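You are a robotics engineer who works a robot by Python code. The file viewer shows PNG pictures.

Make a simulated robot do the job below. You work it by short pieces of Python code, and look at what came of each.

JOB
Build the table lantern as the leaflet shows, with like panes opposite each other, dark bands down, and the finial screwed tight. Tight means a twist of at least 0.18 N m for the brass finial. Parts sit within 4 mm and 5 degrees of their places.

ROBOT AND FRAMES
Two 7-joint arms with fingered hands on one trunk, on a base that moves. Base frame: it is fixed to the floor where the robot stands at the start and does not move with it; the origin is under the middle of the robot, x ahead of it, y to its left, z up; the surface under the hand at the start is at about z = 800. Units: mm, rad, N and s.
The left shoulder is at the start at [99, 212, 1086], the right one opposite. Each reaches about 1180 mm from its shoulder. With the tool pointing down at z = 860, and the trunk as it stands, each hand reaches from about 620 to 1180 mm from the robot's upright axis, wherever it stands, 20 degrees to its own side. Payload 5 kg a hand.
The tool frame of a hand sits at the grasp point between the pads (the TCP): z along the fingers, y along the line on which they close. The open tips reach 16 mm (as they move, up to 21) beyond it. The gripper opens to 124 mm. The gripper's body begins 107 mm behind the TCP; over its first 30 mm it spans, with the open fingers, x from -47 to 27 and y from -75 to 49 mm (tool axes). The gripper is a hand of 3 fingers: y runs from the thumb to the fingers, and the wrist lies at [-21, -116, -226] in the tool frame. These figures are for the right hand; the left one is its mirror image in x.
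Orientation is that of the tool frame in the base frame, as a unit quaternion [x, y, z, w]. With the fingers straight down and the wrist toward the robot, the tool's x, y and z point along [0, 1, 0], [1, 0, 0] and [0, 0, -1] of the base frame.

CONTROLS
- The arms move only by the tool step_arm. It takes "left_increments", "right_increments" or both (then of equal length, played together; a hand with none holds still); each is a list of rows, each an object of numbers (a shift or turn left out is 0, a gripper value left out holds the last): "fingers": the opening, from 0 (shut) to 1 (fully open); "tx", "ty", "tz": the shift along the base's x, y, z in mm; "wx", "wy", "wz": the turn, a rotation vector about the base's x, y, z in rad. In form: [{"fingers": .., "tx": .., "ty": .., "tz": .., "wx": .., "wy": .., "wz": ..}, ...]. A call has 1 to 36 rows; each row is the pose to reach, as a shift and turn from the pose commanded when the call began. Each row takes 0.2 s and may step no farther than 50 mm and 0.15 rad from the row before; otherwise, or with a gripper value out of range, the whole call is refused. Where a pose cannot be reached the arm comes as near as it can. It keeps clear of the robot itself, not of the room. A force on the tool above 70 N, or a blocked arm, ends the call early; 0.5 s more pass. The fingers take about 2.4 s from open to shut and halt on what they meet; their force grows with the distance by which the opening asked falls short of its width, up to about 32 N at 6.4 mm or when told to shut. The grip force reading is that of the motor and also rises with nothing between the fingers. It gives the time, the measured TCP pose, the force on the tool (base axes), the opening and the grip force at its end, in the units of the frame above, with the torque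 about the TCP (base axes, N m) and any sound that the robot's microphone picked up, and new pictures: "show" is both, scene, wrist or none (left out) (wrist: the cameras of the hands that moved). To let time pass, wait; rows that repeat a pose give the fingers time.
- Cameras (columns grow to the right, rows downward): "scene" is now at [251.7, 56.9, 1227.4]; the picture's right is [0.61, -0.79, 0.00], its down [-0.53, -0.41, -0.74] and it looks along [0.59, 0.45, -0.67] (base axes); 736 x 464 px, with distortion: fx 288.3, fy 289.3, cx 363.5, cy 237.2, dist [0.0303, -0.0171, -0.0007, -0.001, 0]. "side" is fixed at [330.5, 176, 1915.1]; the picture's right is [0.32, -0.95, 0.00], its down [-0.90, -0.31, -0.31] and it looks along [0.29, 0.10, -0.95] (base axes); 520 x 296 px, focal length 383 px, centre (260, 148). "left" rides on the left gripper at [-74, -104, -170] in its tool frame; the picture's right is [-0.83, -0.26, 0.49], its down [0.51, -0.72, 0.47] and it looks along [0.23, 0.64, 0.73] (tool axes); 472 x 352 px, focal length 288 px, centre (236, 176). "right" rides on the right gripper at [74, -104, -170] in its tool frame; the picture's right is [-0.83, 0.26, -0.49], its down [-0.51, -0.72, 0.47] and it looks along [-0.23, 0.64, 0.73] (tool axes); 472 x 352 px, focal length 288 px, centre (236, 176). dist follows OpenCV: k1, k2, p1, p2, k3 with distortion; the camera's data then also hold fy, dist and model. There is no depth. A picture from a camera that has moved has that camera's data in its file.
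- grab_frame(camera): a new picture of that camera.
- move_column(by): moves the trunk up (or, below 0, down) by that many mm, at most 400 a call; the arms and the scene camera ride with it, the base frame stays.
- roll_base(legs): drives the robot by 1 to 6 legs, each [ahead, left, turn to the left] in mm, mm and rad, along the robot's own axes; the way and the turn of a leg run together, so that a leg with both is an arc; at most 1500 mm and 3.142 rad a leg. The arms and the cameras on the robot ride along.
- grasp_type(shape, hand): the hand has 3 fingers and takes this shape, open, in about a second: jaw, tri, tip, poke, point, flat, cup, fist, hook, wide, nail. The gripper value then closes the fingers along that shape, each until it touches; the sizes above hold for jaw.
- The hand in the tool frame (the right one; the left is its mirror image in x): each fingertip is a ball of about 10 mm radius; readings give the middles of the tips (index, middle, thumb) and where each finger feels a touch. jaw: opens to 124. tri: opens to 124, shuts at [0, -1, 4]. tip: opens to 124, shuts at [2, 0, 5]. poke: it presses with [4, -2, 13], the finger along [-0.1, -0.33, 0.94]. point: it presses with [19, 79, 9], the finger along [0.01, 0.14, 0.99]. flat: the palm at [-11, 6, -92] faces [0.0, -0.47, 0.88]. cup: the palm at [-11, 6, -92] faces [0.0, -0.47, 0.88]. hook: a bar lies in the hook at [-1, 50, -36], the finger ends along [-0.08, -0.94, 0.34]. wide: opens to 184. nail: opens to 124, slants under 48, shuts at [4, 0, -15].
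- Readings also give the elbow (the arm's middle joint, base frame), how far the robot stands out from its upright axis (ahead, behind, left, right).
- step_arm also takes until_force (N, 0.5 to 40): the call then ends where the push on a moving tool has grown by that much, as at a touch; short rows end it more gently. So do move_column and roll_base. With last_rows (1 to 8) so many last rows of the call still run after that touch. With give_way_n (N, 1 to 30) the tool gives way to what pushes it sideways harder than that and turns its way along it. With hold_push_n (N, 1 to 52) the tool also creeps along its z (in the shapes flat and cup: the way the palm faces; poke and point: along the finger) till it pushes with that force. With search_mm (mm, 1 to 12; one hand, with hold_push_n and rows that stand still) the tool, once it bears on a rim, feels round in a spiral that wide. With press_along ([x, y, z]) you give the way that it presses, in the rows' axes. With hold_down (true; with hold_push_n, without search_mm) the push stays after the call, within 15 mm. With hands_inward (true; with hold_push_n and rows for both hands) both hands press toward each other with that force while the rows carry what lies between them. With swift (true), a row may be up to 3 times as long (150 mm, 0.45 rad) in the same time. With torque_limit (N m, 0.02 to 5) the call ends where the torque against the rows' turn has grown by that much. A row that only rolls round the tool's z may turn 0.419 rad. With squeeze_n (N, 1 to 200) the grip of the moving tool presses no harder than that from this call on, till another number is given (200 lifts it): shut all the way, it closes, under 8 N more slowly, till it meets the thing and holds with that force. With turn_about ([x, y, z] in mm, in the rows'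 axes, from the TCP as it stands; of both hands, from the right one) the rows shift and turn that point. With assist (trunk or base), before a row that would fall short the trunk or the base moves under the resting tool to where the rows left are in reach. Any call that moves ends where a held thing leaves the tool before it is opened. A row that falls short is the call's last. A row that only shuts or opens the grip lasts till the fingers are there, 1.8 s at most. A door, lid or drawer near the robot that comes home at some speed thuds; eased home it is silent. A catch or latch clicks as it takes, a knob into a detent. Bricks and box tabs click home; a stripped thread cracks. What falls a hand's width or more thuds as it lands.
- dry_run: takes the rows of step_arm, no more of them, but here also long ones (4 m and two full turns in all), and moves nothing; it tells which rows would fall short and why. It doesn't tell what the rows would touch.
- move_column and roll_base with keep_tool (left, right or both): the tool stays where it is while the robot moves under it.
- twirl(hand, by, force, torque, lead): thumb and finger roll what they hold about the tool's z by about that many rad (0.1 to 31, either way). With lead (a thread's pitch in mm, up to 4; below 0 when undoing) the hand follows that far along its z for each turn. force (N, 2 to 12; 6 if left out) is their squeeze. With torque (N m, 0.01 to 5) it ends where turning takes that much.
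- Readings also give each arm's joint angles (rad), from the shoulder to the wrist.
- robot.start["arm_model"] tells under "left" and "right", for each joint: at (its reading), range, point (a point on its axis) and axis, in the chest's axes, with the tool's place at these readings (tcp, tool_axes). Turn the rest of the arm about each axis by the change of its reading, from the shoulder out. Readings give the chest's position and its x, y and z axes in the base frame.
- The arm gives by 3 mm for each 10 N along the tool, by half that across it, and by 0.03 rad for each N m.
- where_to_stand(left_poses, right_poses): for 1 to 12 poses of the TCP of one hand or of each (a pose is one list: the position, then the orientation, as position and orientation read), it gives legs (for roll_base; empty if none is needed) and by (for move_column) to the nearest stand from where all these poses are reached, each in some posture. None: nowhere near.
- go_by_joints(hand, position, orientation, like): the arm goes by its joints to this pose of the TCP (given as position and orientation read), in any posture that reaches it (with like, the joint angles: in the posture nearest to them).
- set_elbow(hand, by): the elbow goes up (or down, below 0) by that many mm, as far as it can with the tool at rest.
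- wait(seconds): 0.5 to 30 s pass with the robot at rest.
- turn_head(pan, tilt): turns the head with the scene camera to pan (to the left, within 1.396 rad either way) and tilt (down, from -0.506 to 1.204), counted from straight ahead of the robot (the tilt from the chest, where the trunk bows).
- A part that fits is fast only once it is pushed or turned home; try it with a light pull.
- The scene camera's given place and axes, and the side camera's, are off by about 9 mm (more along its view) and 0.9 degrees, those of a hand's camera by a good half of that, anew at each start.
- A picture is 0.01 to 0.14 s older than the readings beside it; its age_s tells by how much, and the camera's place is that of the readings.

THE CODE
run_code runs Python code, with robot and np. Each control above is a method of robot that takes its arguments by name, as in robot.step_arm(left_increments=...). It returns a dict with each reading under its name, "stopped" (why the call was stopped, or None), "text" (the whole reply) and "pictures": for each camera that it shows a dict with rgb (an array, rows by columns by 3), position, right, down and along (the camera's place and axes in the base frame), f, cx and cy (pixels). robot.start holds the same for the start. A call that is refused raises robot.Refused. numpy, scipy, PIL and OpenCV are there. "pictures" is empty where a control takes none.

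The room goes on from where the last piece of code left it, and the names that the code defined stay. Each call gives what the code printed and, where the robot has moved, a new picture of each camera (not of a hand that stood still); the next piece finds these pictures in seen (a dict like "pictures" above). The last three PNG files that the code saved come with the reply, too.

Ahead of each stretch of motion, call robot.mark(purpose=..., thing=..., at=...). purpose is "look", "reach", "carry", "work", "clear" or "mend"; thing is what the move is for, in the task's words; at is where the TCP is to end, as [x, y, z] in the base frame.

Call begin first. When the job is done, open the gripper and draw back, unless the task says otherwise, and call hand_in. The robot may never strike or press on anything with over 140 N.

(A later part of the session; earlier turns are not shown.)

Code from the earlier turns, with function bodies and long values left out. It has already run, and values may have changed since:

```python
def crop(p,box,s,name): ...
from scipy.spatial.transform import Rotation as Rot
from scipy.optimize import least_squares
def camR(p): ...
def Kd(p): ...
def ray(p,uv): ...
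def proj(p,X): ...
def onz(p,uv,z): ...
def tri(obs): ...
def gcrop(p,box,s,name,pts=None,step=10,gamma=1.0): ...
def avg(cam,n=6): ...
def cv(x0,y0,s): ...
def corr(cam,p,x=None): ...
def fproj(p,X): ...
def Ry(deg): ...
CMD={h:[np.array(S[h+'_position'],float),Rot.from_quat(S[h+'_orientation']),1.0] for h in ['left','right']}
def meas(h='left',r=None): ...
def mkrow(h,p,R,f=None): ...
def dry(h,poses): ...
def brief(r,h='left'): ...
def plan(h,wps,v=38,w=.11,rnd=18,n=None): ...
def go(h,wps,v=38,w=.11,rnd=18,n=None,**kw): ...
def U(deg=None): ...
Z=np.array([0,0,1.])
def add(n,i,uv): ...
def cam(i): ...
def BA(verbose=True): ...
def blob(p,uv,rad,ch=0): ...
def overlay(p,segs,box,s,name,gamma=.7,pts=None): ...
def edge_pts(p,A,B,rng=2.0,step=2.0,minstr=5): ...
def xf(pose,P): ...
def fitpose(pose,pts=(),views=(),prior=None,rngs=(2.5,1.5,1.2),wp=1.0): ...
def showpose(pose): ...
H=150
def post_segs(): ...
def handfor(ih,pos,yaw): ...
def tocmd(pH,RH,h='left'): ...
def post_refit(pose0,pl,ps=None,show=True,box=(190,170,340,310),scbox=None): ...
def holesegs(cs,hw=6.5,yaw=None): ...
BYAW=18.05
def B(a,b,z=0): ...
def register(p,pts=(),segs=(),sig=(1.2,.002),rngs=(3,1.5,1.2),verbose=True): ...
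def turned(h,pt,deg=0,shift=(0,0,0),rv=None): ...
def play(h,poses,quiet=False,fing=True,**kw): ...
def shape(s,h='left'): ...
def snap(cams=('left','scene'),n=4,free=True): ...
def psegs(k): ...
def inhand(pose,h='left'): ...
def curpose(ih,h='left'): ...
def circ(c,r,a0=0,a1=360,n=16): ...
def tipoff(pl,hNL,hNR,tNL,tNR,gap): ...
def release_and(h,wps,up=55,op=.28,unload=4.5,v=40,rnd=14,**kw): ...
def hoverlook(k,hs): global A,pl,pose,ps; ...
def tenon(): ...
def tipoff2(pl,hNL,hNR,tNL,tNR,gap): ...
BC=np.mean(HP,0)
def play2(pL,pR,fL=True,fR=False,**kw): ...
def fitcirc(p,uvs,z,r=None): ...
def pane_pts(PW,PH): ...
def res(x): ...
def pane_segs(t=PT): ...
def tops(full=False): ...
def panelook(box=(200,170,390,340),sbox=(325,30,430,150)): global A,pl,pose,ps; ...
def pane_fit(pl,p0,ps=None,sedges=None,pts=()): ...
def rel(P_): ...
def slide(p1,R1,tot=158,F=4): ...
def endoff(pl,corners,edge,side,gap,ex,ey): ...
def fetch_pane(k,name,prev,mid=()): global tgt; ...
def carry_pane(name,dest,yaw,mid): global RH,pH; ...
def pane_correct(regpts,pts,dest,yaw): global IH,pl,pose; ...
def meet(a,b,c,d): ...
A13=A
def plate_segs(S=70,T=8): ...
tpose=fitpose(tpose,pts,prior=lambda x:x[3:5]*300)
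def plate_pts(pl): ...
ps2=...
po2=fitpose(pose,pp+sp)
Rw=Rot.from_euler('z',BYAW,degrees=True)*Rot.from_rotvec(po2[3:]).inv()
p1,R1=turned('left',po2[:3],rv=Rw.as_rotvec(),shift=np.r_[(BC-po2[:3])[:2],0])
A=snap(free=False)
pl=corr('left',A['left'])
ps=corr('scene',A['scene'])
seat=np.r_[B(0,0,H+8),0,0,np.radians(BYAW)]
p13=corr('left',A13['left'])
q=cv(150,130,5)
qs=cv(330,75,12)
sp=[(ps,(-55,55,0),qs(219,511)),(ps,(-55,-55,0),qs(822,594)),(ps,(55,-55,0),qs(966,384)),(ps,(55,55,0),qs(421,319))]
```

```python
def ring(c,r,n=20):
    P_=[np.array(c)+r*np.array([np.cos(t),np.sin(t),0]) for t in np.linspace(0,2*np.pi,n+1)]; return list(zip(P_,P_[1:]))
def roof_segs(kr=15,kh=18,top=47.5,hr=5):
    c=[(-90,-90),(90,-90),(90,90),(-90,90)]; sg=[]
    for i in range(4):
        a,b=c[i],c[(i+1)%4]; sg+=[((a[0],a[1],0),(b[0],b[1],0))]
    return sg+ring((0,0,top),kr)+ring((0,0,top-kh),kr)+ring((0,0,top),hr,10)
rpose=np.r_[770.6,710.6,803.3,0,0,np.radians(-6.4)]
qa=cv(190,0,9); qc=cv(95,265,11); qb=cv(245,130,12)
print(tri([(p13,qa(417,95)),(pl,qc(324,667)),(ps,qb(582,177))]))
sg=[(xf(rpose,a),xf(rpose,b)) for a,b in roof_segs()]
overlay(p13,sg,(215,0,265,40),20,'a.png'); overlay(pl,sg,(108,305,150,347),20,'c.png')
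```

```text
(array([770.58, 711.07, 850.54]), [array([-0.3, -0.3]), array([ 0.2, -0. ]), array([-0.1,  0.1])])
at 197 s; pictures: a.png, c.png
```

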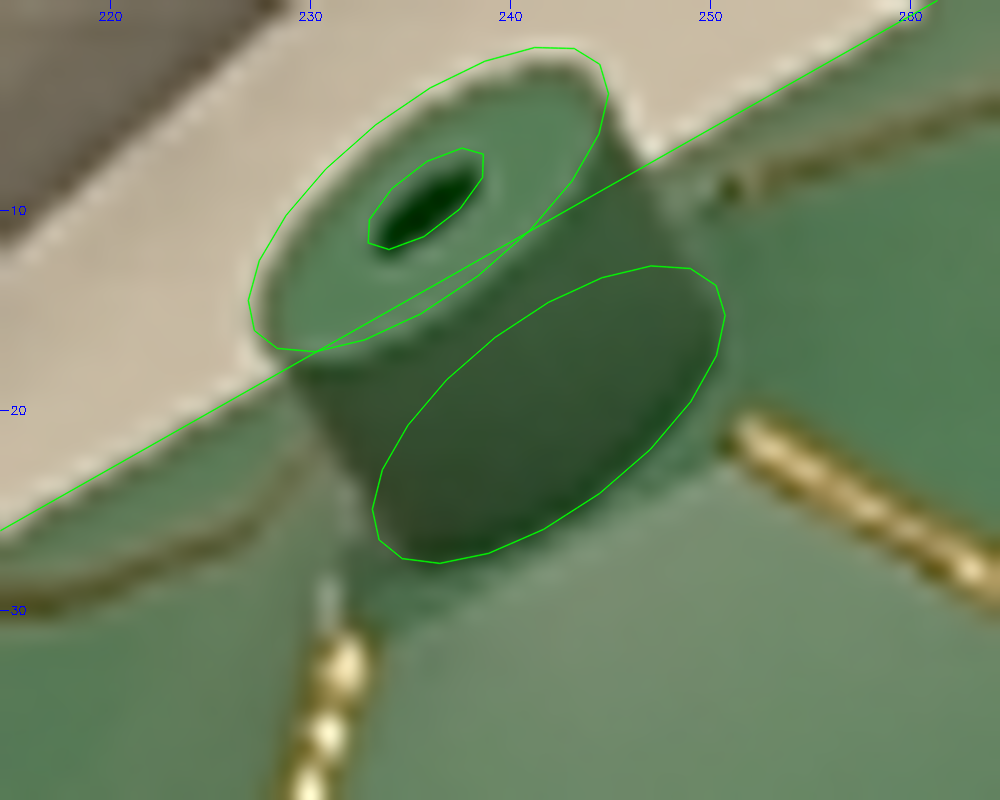

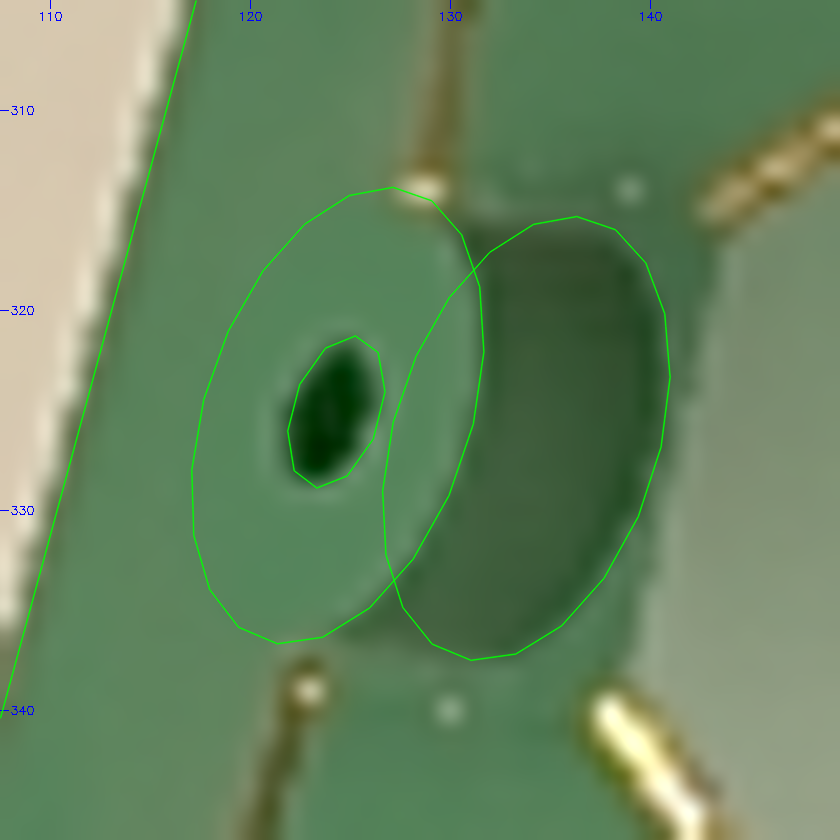

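```python
rpose=np.r_[770.6,711.0,803.2,0,0,np.radians(-6.4)]
Rg=Ry(-6.4); pg=np.array([770.6,711.0,848.5])-Rg.apply([2.5,-2,0])
pc=CMD['left'][0].copy(); Rc=CMD['left'][1]
dry('left',[(pc+70*Z,Rc),(np.array([780,600,1050.]),Ry(5)),(pg+60*Z,Rg),(pg,Rg)])
robot.mark(purpose='clear',thing='top plate',at=[float(x) for x in pc+60*Z])
r=play('left',[(pc,Rc,.36),(pc+8*Z,Rc,.38),(pc+28*Z,Rc,.4),(pc+52*Z,Rc,.42)],quiet=True); print(r['stopped'])
robot.mark(purpose='reach',thing='roof',at=[float(x) for x in pg])
r=go('left',[(pc+np.array([-3,20,78]),Ry(15),.44),(np.array([778,610,1060.]),Ry(3),.46),(pg+np.array([0,-10,120]),Rg,.46),(pg+45*Z,Rg,.46)],v=42)
A=snap(); pl=corr('left',A['left']); ps=corr('scene',A['scene']); A15=A
overlay(pl,[(xf(rpose,a),xf(rpose,b)) for a,b in roof_segs(kh=17.3,top=47.3)],(150,100,450,352),4,'a.png',gamma=.6)
seat=np.r_[B(0,0,H+10),0,0,np.radians(BYAW)]
overlay(ps,[(xf(seat,a),xf(seat,b)) for a,b in plate_segs()],(330,75,430,150),12,'b.png',gamma=.6)
```

```text
every row is in reach
left fingertips at the last pose, as now bent (base frame): [[789.0, 699.0, 845.0], [792.0, 722.0, 844.0], [752.0, 711.0, 846.0]]
None
t=203.6 stop=None left p=[771.3 710.  892.4] yaw=-6.5 z_axis=[0.006, -0.0, -1.0] F=[0.2, 0.5, 0.0] T=[-0.02, 0.03, 0.01] open=56.8 grip=0.0
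    left_fingertips: [[-9.5, 36.1, 4.8], [15.3, 38.2, 4.0], [0.3, -38.7, 3.4]]
    left joints allow a turn about the tool's z of: [1.396, -3.142]
at 204 s; pictures: scene, left, side, a.png, b.png
```

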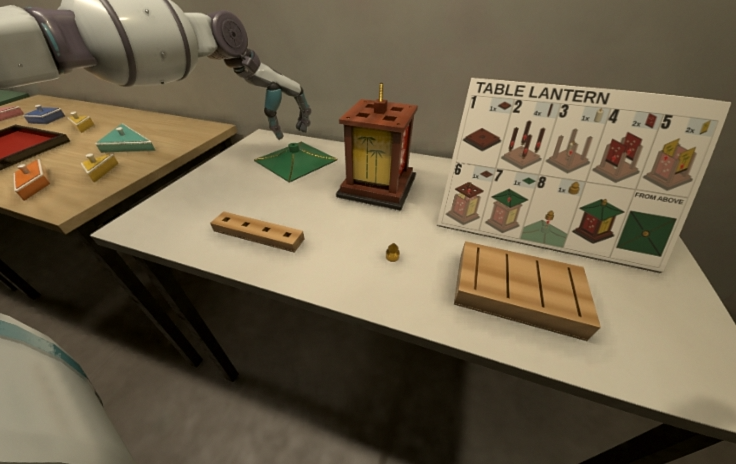

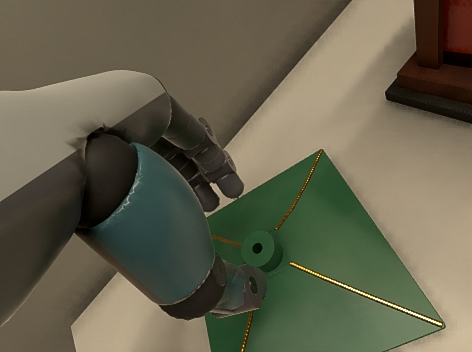

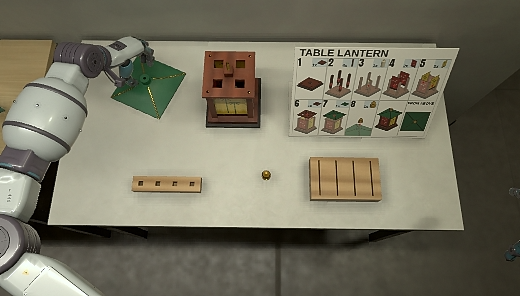

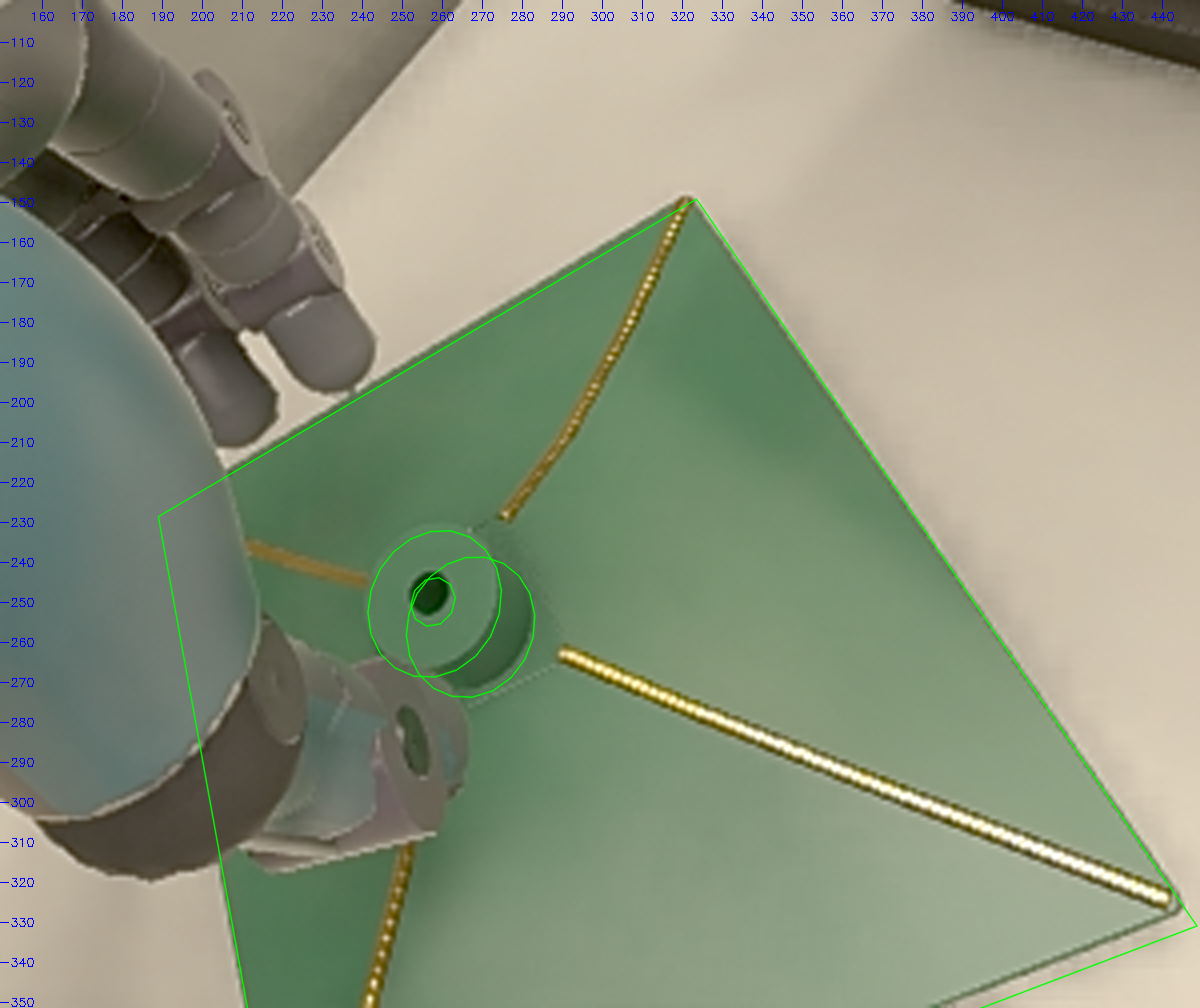

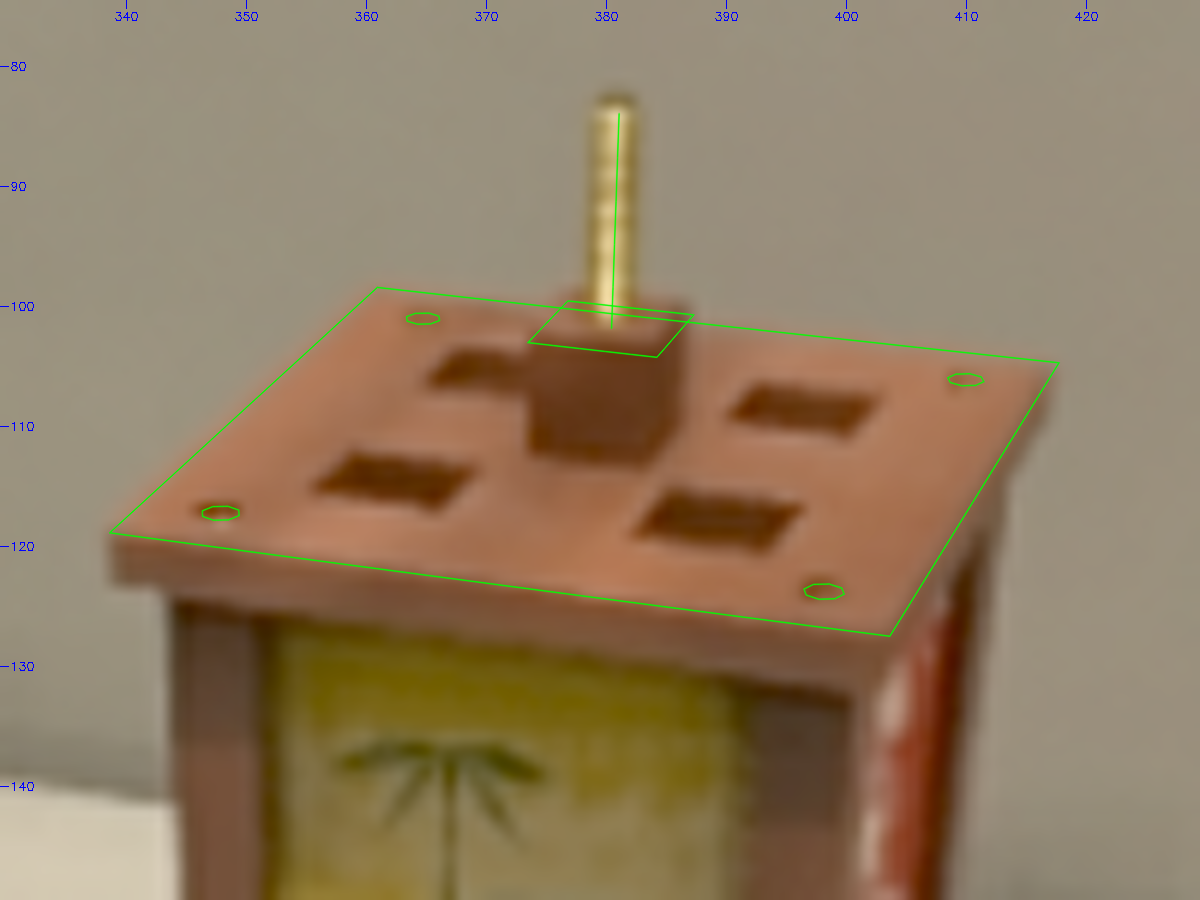

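```python
q=cv(150,100,4)
kh=onz(pl,q(430,593),850.5); print(kh)
pg=np.r_[kh[:2],848.5]-Rg.apply([2.5,-2,0])
robot.mark(purpose='reach',thing='roof',at=[float(x) for x in pg])
r=play('left',[(pg+35*Z,Rg,.45),(pg+18*Z,Rg,.42),(pg+5*Z,Rg,.39),(pg,Rg,.37)],quiet=True); print(r['stopped'])
r=play('left',[(pg,Rg,0.)],squeeze_n=16)
A=snap(free=False); pl=corr('left',A['left']); A16=A
overlay(pl,[(xf(rpose,a),xf(rpose,b)) for a,b in roof_segs(kh=17.3,top=47.3)],(150,100,450,352),4,'a.png',gamma=.6)
```

```text
[772.41 710.69 850.5 ]
None
t=206.6 stop=None left p=[772.4 709.4 848.4] yaw=-6.5 z_axis=[0.006, -0.0, -1.0] F=[-1.2, 0.5, 0.4] T=[0.01, -0.01, 0.0] open=21.3 grip=11.0
    left_mean force: [0.11, -0.07, 0.02]
    left_fingertips: [[-9.1, 16.8, 5.1], [15.6, 16.1, 5.0], [-0.8, -25.4, 4.2]]
    left_touch: [[-6.3, 9.3, 4.8], [11.5, 8.2, 5.1], [2.7, -16.4, 4.3]]
    right_mean force: [-0.06, -0.08, 0.14]
    left joints allow a turn about the tool's z of: [1.396, -3.142]
at 207 s; pictures: scene, left, side, a.png
```

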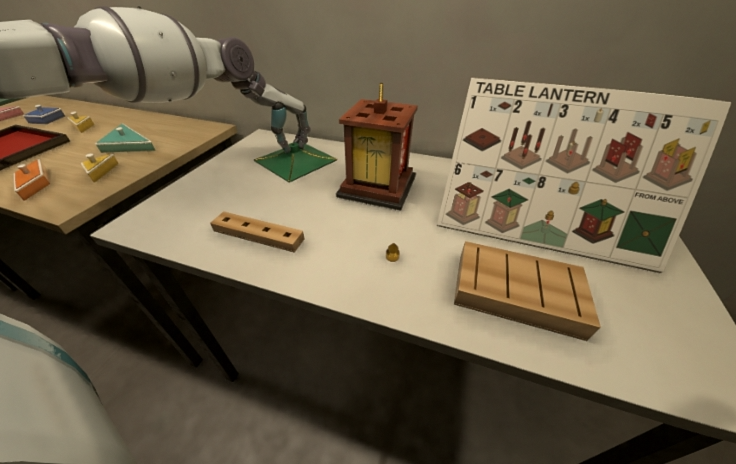

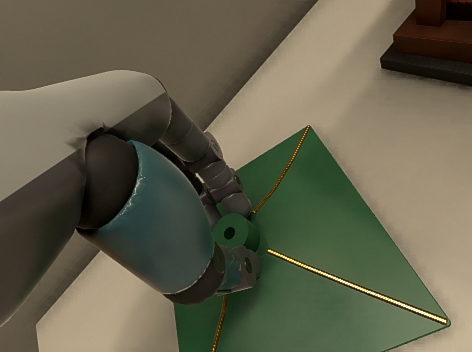

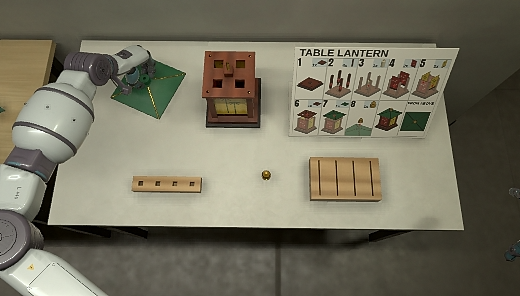

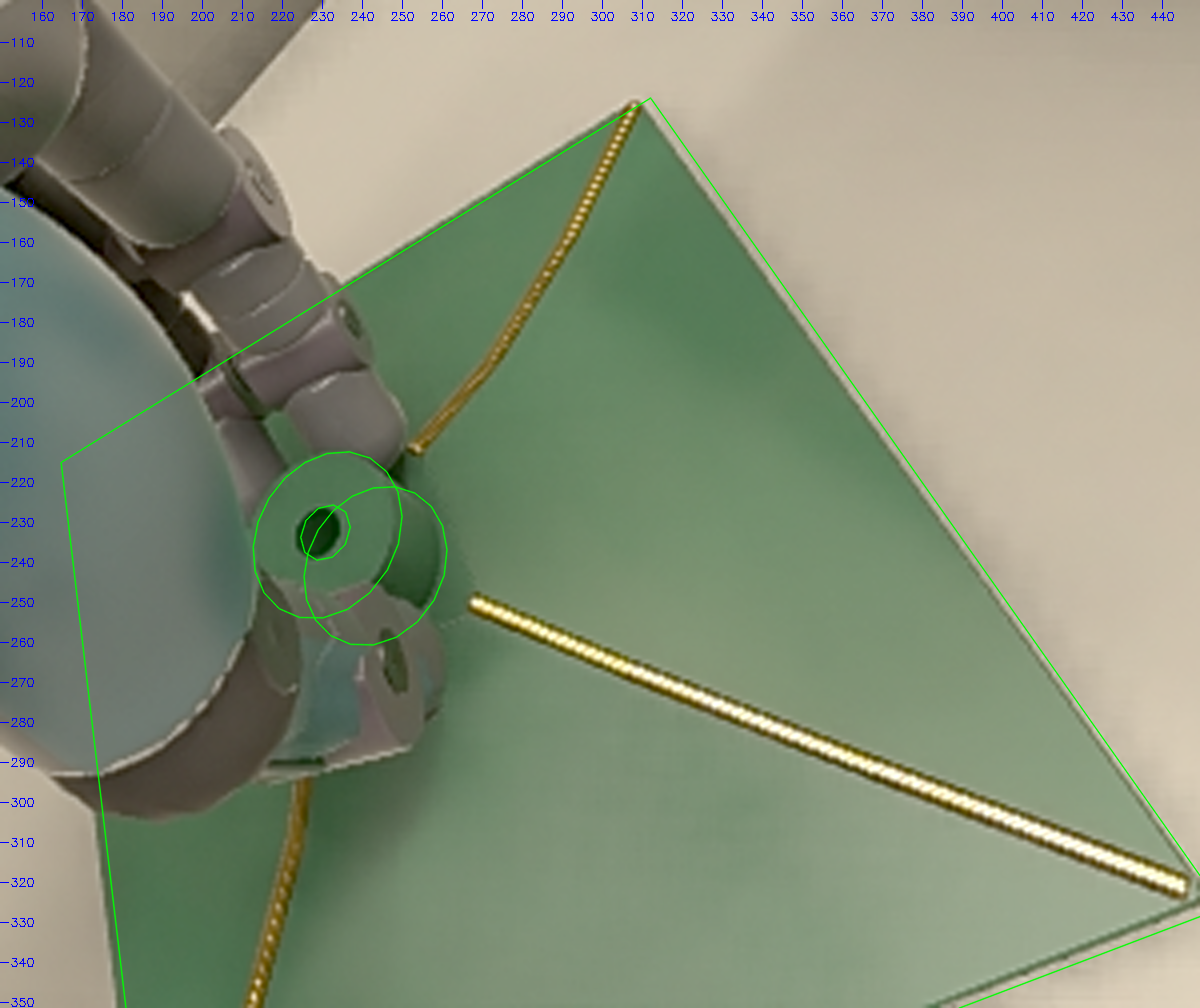

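```python
robot.mark(purpose='carry',thing='roof',at=[800,424,1038])
r=play('left',[(pg+d*Z,Rg,None) for d in (2,8,20,38,56,68)],fing=False)
A=snap(); pl=corr('left',A['left']); ps=corr('scene',A['scene']); A17=A
r2=rpose.copy(); r2[2]+=68
sg=[(xf(r2,a),xf(r2,b)) for a,b in roof_segs(kh=17.3,top=47.3)]
overlay(pl,sg,(150,100,470,352),4,'a.png',gamma=.6); overlay(ps,sg,(240,100,345,175),11,'b.png',gamma=.6)
```

```text
t=208.2 stop=None left p=[774.4 709.7 917.2] yaw=-6.5 z_axis=[0.006, -0.0, -1.0] F=[-0.9, 0.9, -2.5] T=[-0.02, -0.02, 0.02] open=19.2 grip=16.8
    left_fingertips: [[-8.3, 17.1, 4.5], [14.8, 15.6, 5.0], [0.6, -24.5, 2.9]]
    left_touch: [[-5.4, 10.0, 5.0], [12.3, 9.2, 4.8], [1.6, -16.8, 2.5]]
    left joints allow a turn about the tool's z of: [1.222, -3.142]
at 208 s; pictures: scene, left, side, a.png, b.png
```

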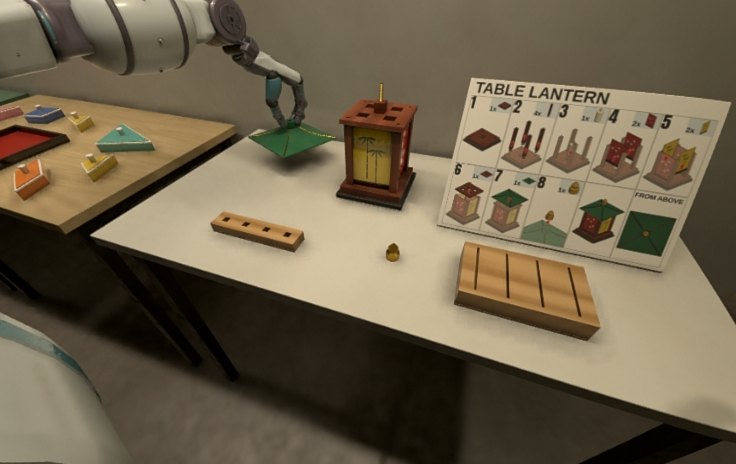

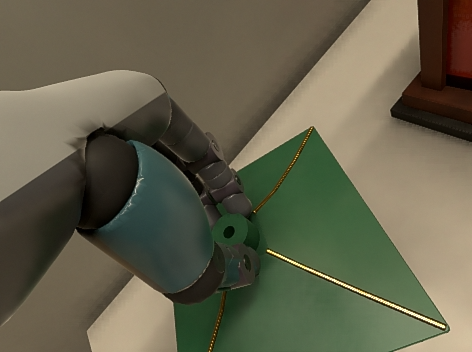

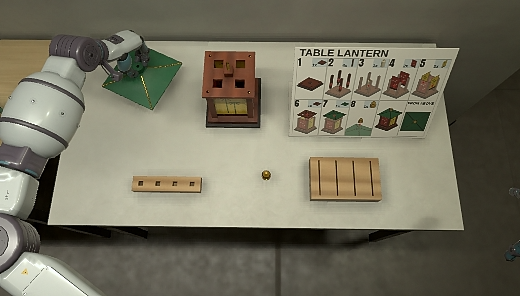

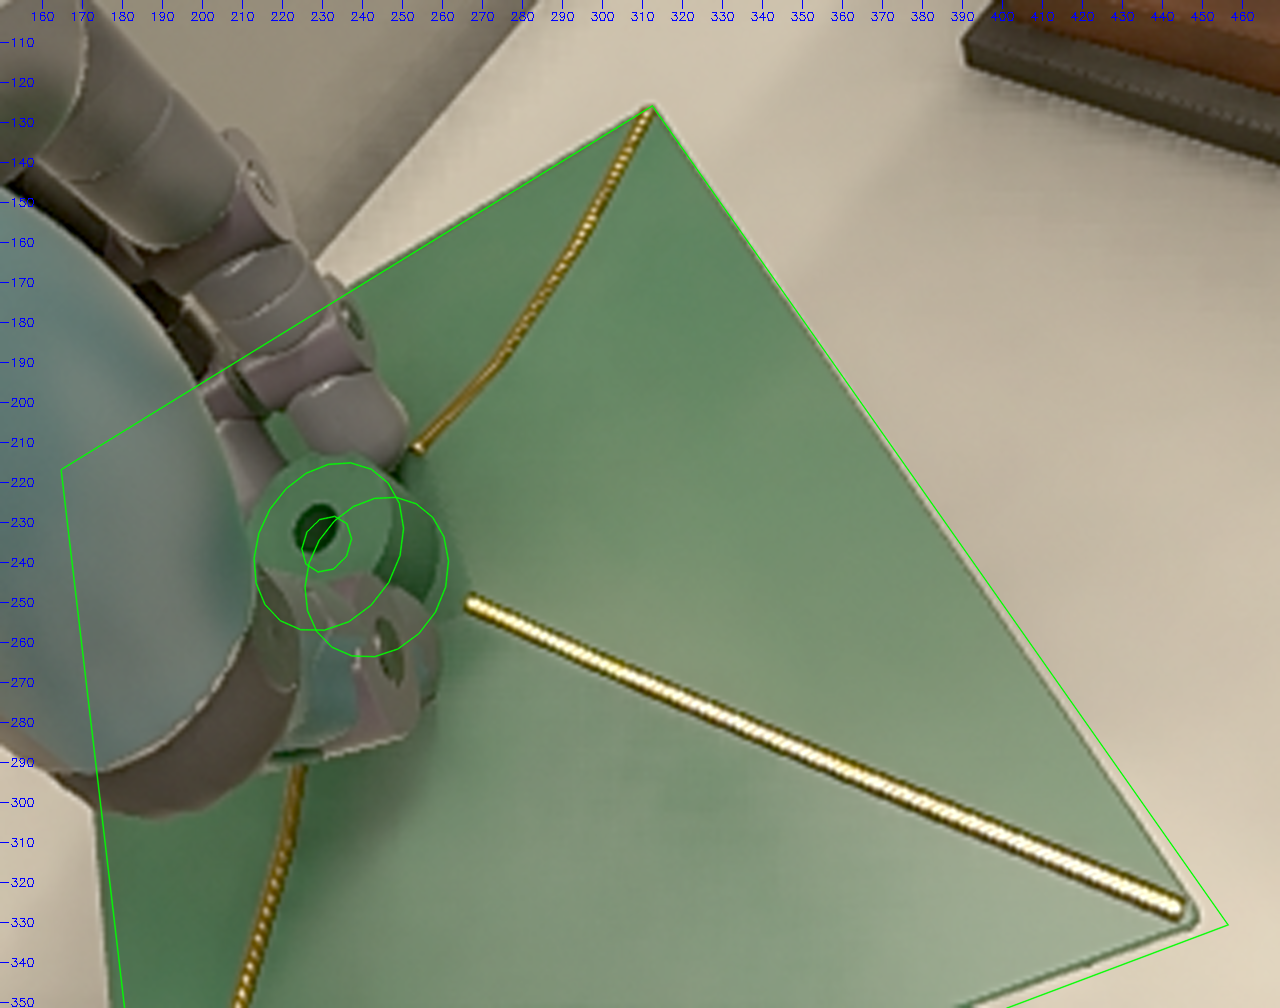

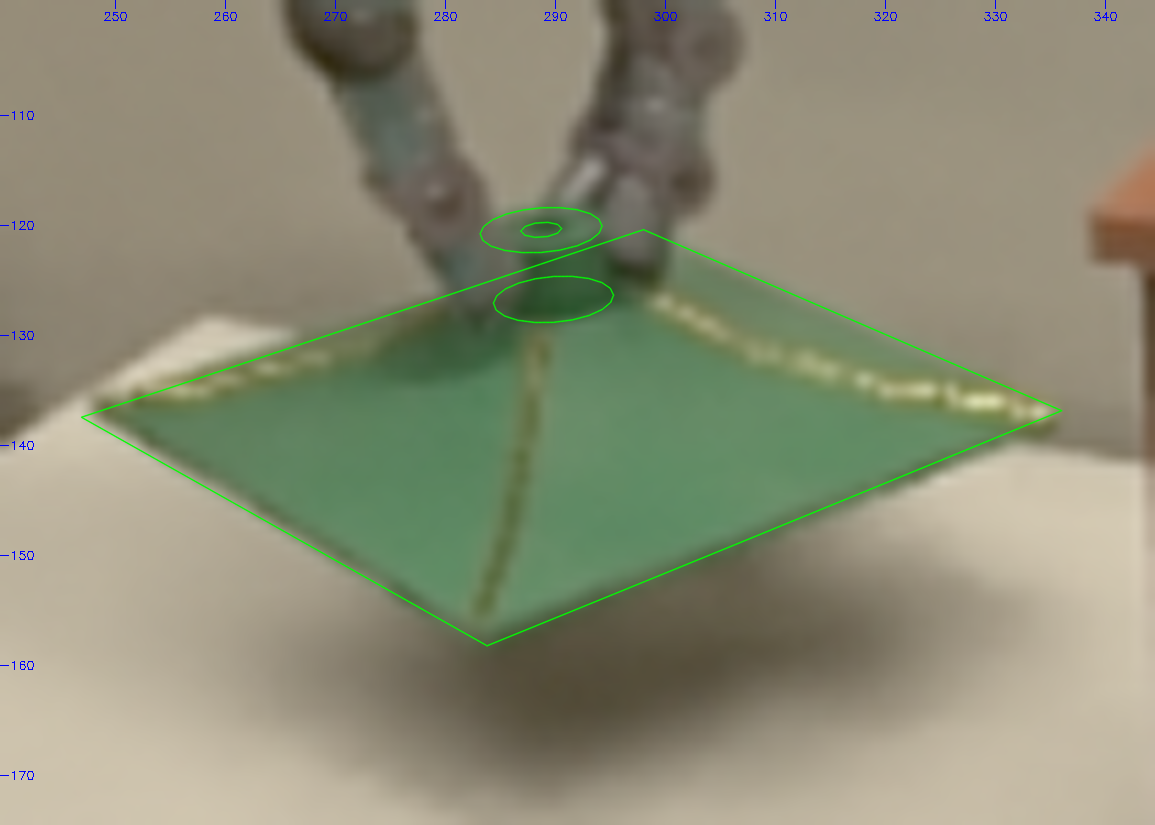

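```python
p15=corr('left',A15['left']); p16=corr('left',A16['left']); p17=corr('left',A17['left'])
q=cv(150,100,4); qa=cv(190,0,9); qb=cv(245,130,12)
s15=corr('scene',A13['scene'])
# features: ('i'|'o'|'h', sx, sy)
obs=[(p15,'h',0,0,q(430,593)),(p15,'i',1,-1,q(505,517)),(p15,'i',-1,-1,q(564,654)),(p15,'o',1,-1,q(686,202)),(p15,'o',-1,-1,q(1166,899)),
     (p16,'h',0,0,q(318,532)),(p16,'i',1,-1,q(415,450)),(p16,'i',-1,-1,q(475,602)),(p16,'o',1,-1,q(635,105)),(p16,'o',-1,-1,q(1182,886)),
     (p13,'h',0,0,qa(417,95)),(p13,'i',-1,-1,qa(561,196)),(p13,'i',-1,1,qa(380,290)),(p13,'i',1,-1,qa(552,88)),(p13,'o',-1,-1,qa(1103,402)),(p13,'o',-1,1,qa(97,860)),(p13,'o',1,1,qa(168,273)),
     (s15,'h',0,0,qb(582,177)),(s15,'o',1,1,qb(677,147)),(s15,'o',-1,-1,qb(535,612))]
pics=[p15,p16,p13,s15]
def rmodel(k,sx,sy,m): return {'h':(0,0,m[0]),'i':(sx*m[1],sy*m[1],m[2]),'o':(sx*m[3],sy*m[3],m[4])}[k]
def res(x):
    po=np.r_[x[0],x[1],803.2,0,0,x[2]]; m=x[3:8]; d=x[8:].reshape(4,3)
    r=[proj(p,xf(po,rmodel(k,sx,sy,m))+d[[id(t) for t in pics].index(id(p))])-w for p,k,sx,sy,w in obs]
    return np.concatenate(r+[(d*np.array([.3,.3,.3,1.])[:,None]).ravel()])
s=least_squares(res,np.r_[770.6,711,-.11,47.3,17,31,88,4,np.zeros(12)]); print(s.x.round(2),np.degrees(s.x[2]),np.sqrt(np.mean(s.fun**2))); RM=s.x[3:8]
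qs=cv(240,100,11)
def rpts(p,h,i1,i2,o1,o2): return [(p,rmodel('h',0,0,RM),h),(p,rmodel('i',1,-1,RM),i1),(p,rmodel('i',-1,-1,RM),i2),(p,rmodel('o',1,-1,RM),o1),(p,rmodel('o',-1,-1,RM),o2)]
r3=fitpose(r2,rpts(p17,q(316,528),q(417,448),q(471,602),q(649,109),q(1178,908))); showpose(r3)
r4=fitpose(r2,rpts(p17,q(316,528),q(417,448),q(471,602),q(649,109),q(1178,908))+[(ps,rmodel('o',-1,-1,RM),qs(483,610)),(ps,rmodel('o',-1,1,RM),qs(97,402)),(ps,rmodel('o',1,-1,RM),qs(1046,411))]); showpose(r4)
sg=[(xf(r4,a),xf(r4,b)) for a,b in roof_segs(kh=17.3,top=RM[0])]
overlay(p17,sg,(150,100,470,352),4,'a.png',gamma=.6); overlay(ps,sg,(240,100,345,175),11,'b.png',gamma=.6)
```

```text
[771.06 711.08  -0.1   47.28  16.4   29.56  87.25   1.71   0.7   -0.63   0.95  -0.21   0.66   0.82   0.48  -0.04  -0.55  -0.09   0.    -0.11] -6.0118454548151 0.19773867765982683
fit rms 0.12 n 10
origin [772.57 710.85 872.7 ] yaw -7.4 axis (deg) [0.97 0.14]
fit rms 0.28 n 16
origin [772.57 710.79 872.26] yaw -7.5 axis (deg) [1.3  0.52]
at 208 s; pictures: a.png, b.png
```

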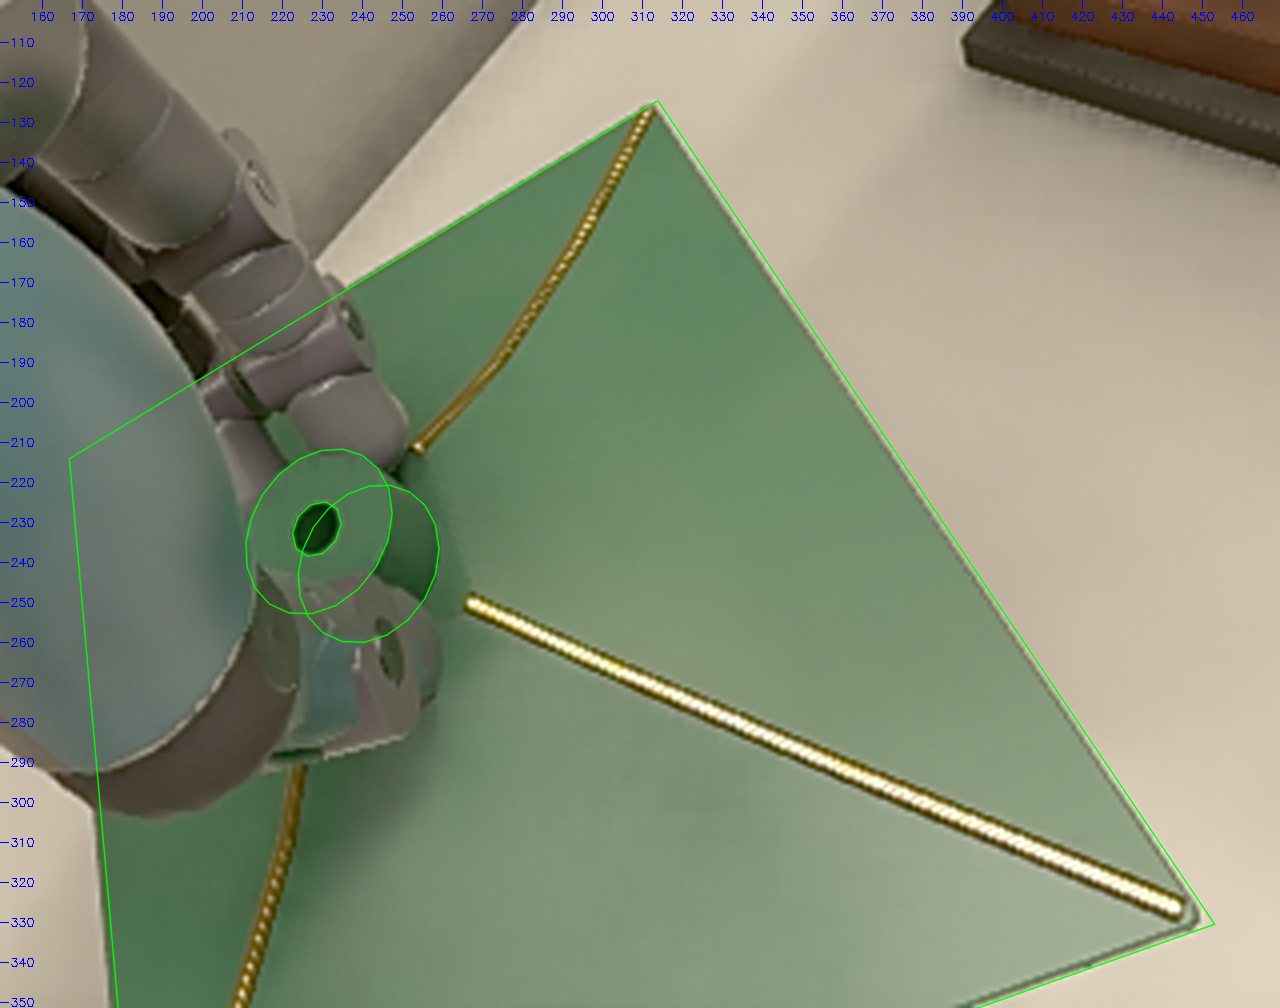

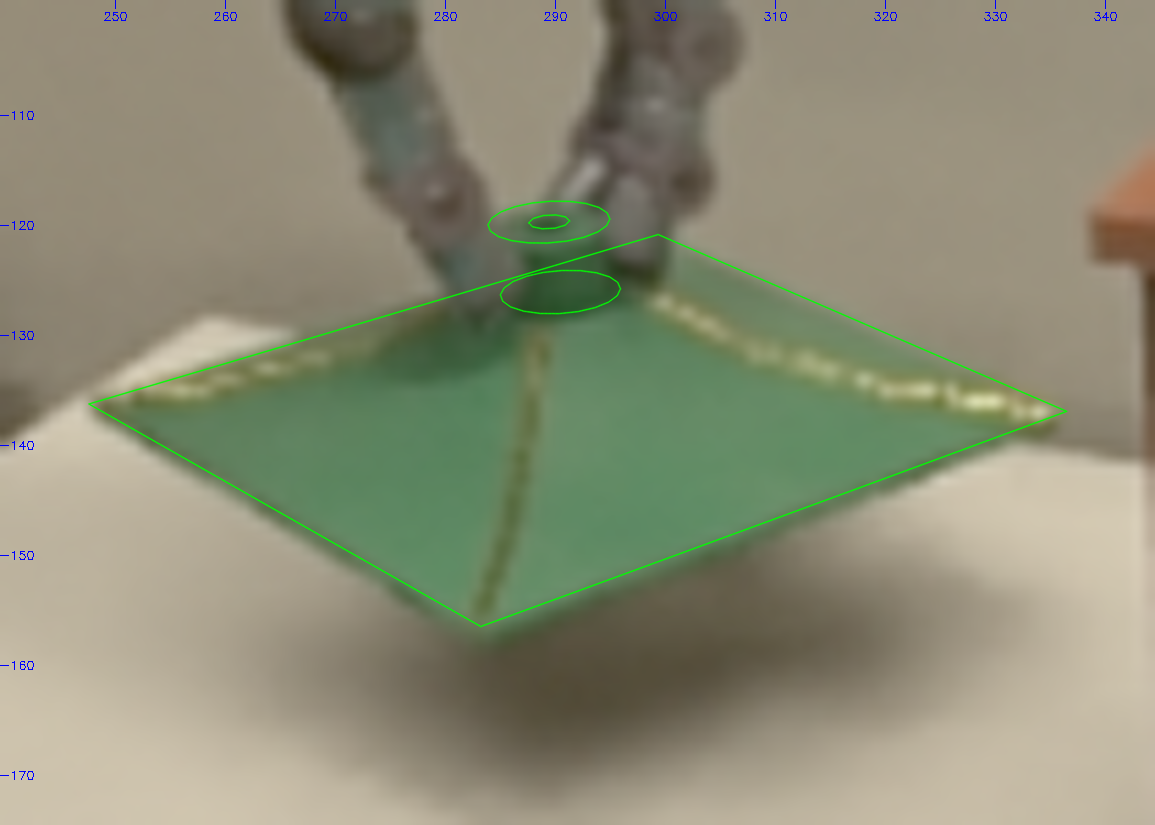

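```python
IH=inhand((r3+r4)/2); print(IH[0])
ph,Rh=handfor(IH,np.r_[BC[:2],1066],BYAW); print(ph,Rh.apply([0,0,1]))
dry('left',[(np.array([775,690,1060.]),Ry(2)),(np.array([790,560,1122.]),Ry(12)),(ph,Rh),(ph-75*Z,Rh)])
robot.mark(purpose='carry',thing='roof',at=[float(x) for x in ph-72*Z])
r=go('left',[(np.array([773,702,1030.]),Ry(-2)),(np.array([780,640,1118.]),Ry(6)),(ph+np.array([-4,50,14]),Rh),(ph,Rh)],v=34,rnd=22)
A=snap(('left','scene','side')); pl=corr('left',A['left']); ps=corr('scene',A['scene']); pd=corr('side',A['side']); pose=curpose(IH); A18=A
sg=[(xf(pose,a),xf(pose,b)) for a,b in roof_segs(kh=17.3,top=RM[0])]; sg2=[(xf(seat,a),xf(seat,b)) for a,b in plate_segs()]
overlay(pl,sg+sg2,(150,0,472,352),3,'a.png',gamma=.6); overlay(ps,sg+sg2,(320,30,440,140),10,'b.png',gamma=.6); overlay(pd,sg+sg2,(180,15,290,135),9,'c.png',gamma=.6)
```

```text
[ 2.64 -1.86 44.02]
[ 801.75  424.16 1110.02] [ 0.02  0.01 -1.  ]
every row is in reach
left fingertips at the last pose, as now bent (base frame): [[819.0, 422.0, 1031.0], [811.0, 444.0, 1031.0], [778.0, 417.0, 1032.0]]
t=211.6 stop=None left p=[ 800.6  426.3 1108.8] yaw=19.1 z_axis=[0.014, 0.017, -1.0] F=[-0.4, -0.4, -2.1] T=[-0.01, 0.01, -0.03] open=19.5 grip=16.0
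    left_fingertips: [[-8.3, 17.1, 4.5], [16.0, 15.0, 4.4], [0.6, -24.5, 2.9]]
    left_touch: [[-5.7, 9.3, 4.0], [12.4, 9.1, 4.3], [1.3, -15.7, 3.6]]
    left joints allow a turn about the tool's z of: [2.443, -1.745]
at 212 s; pictures: scene, left, side, a.png, b.png, c.png
```

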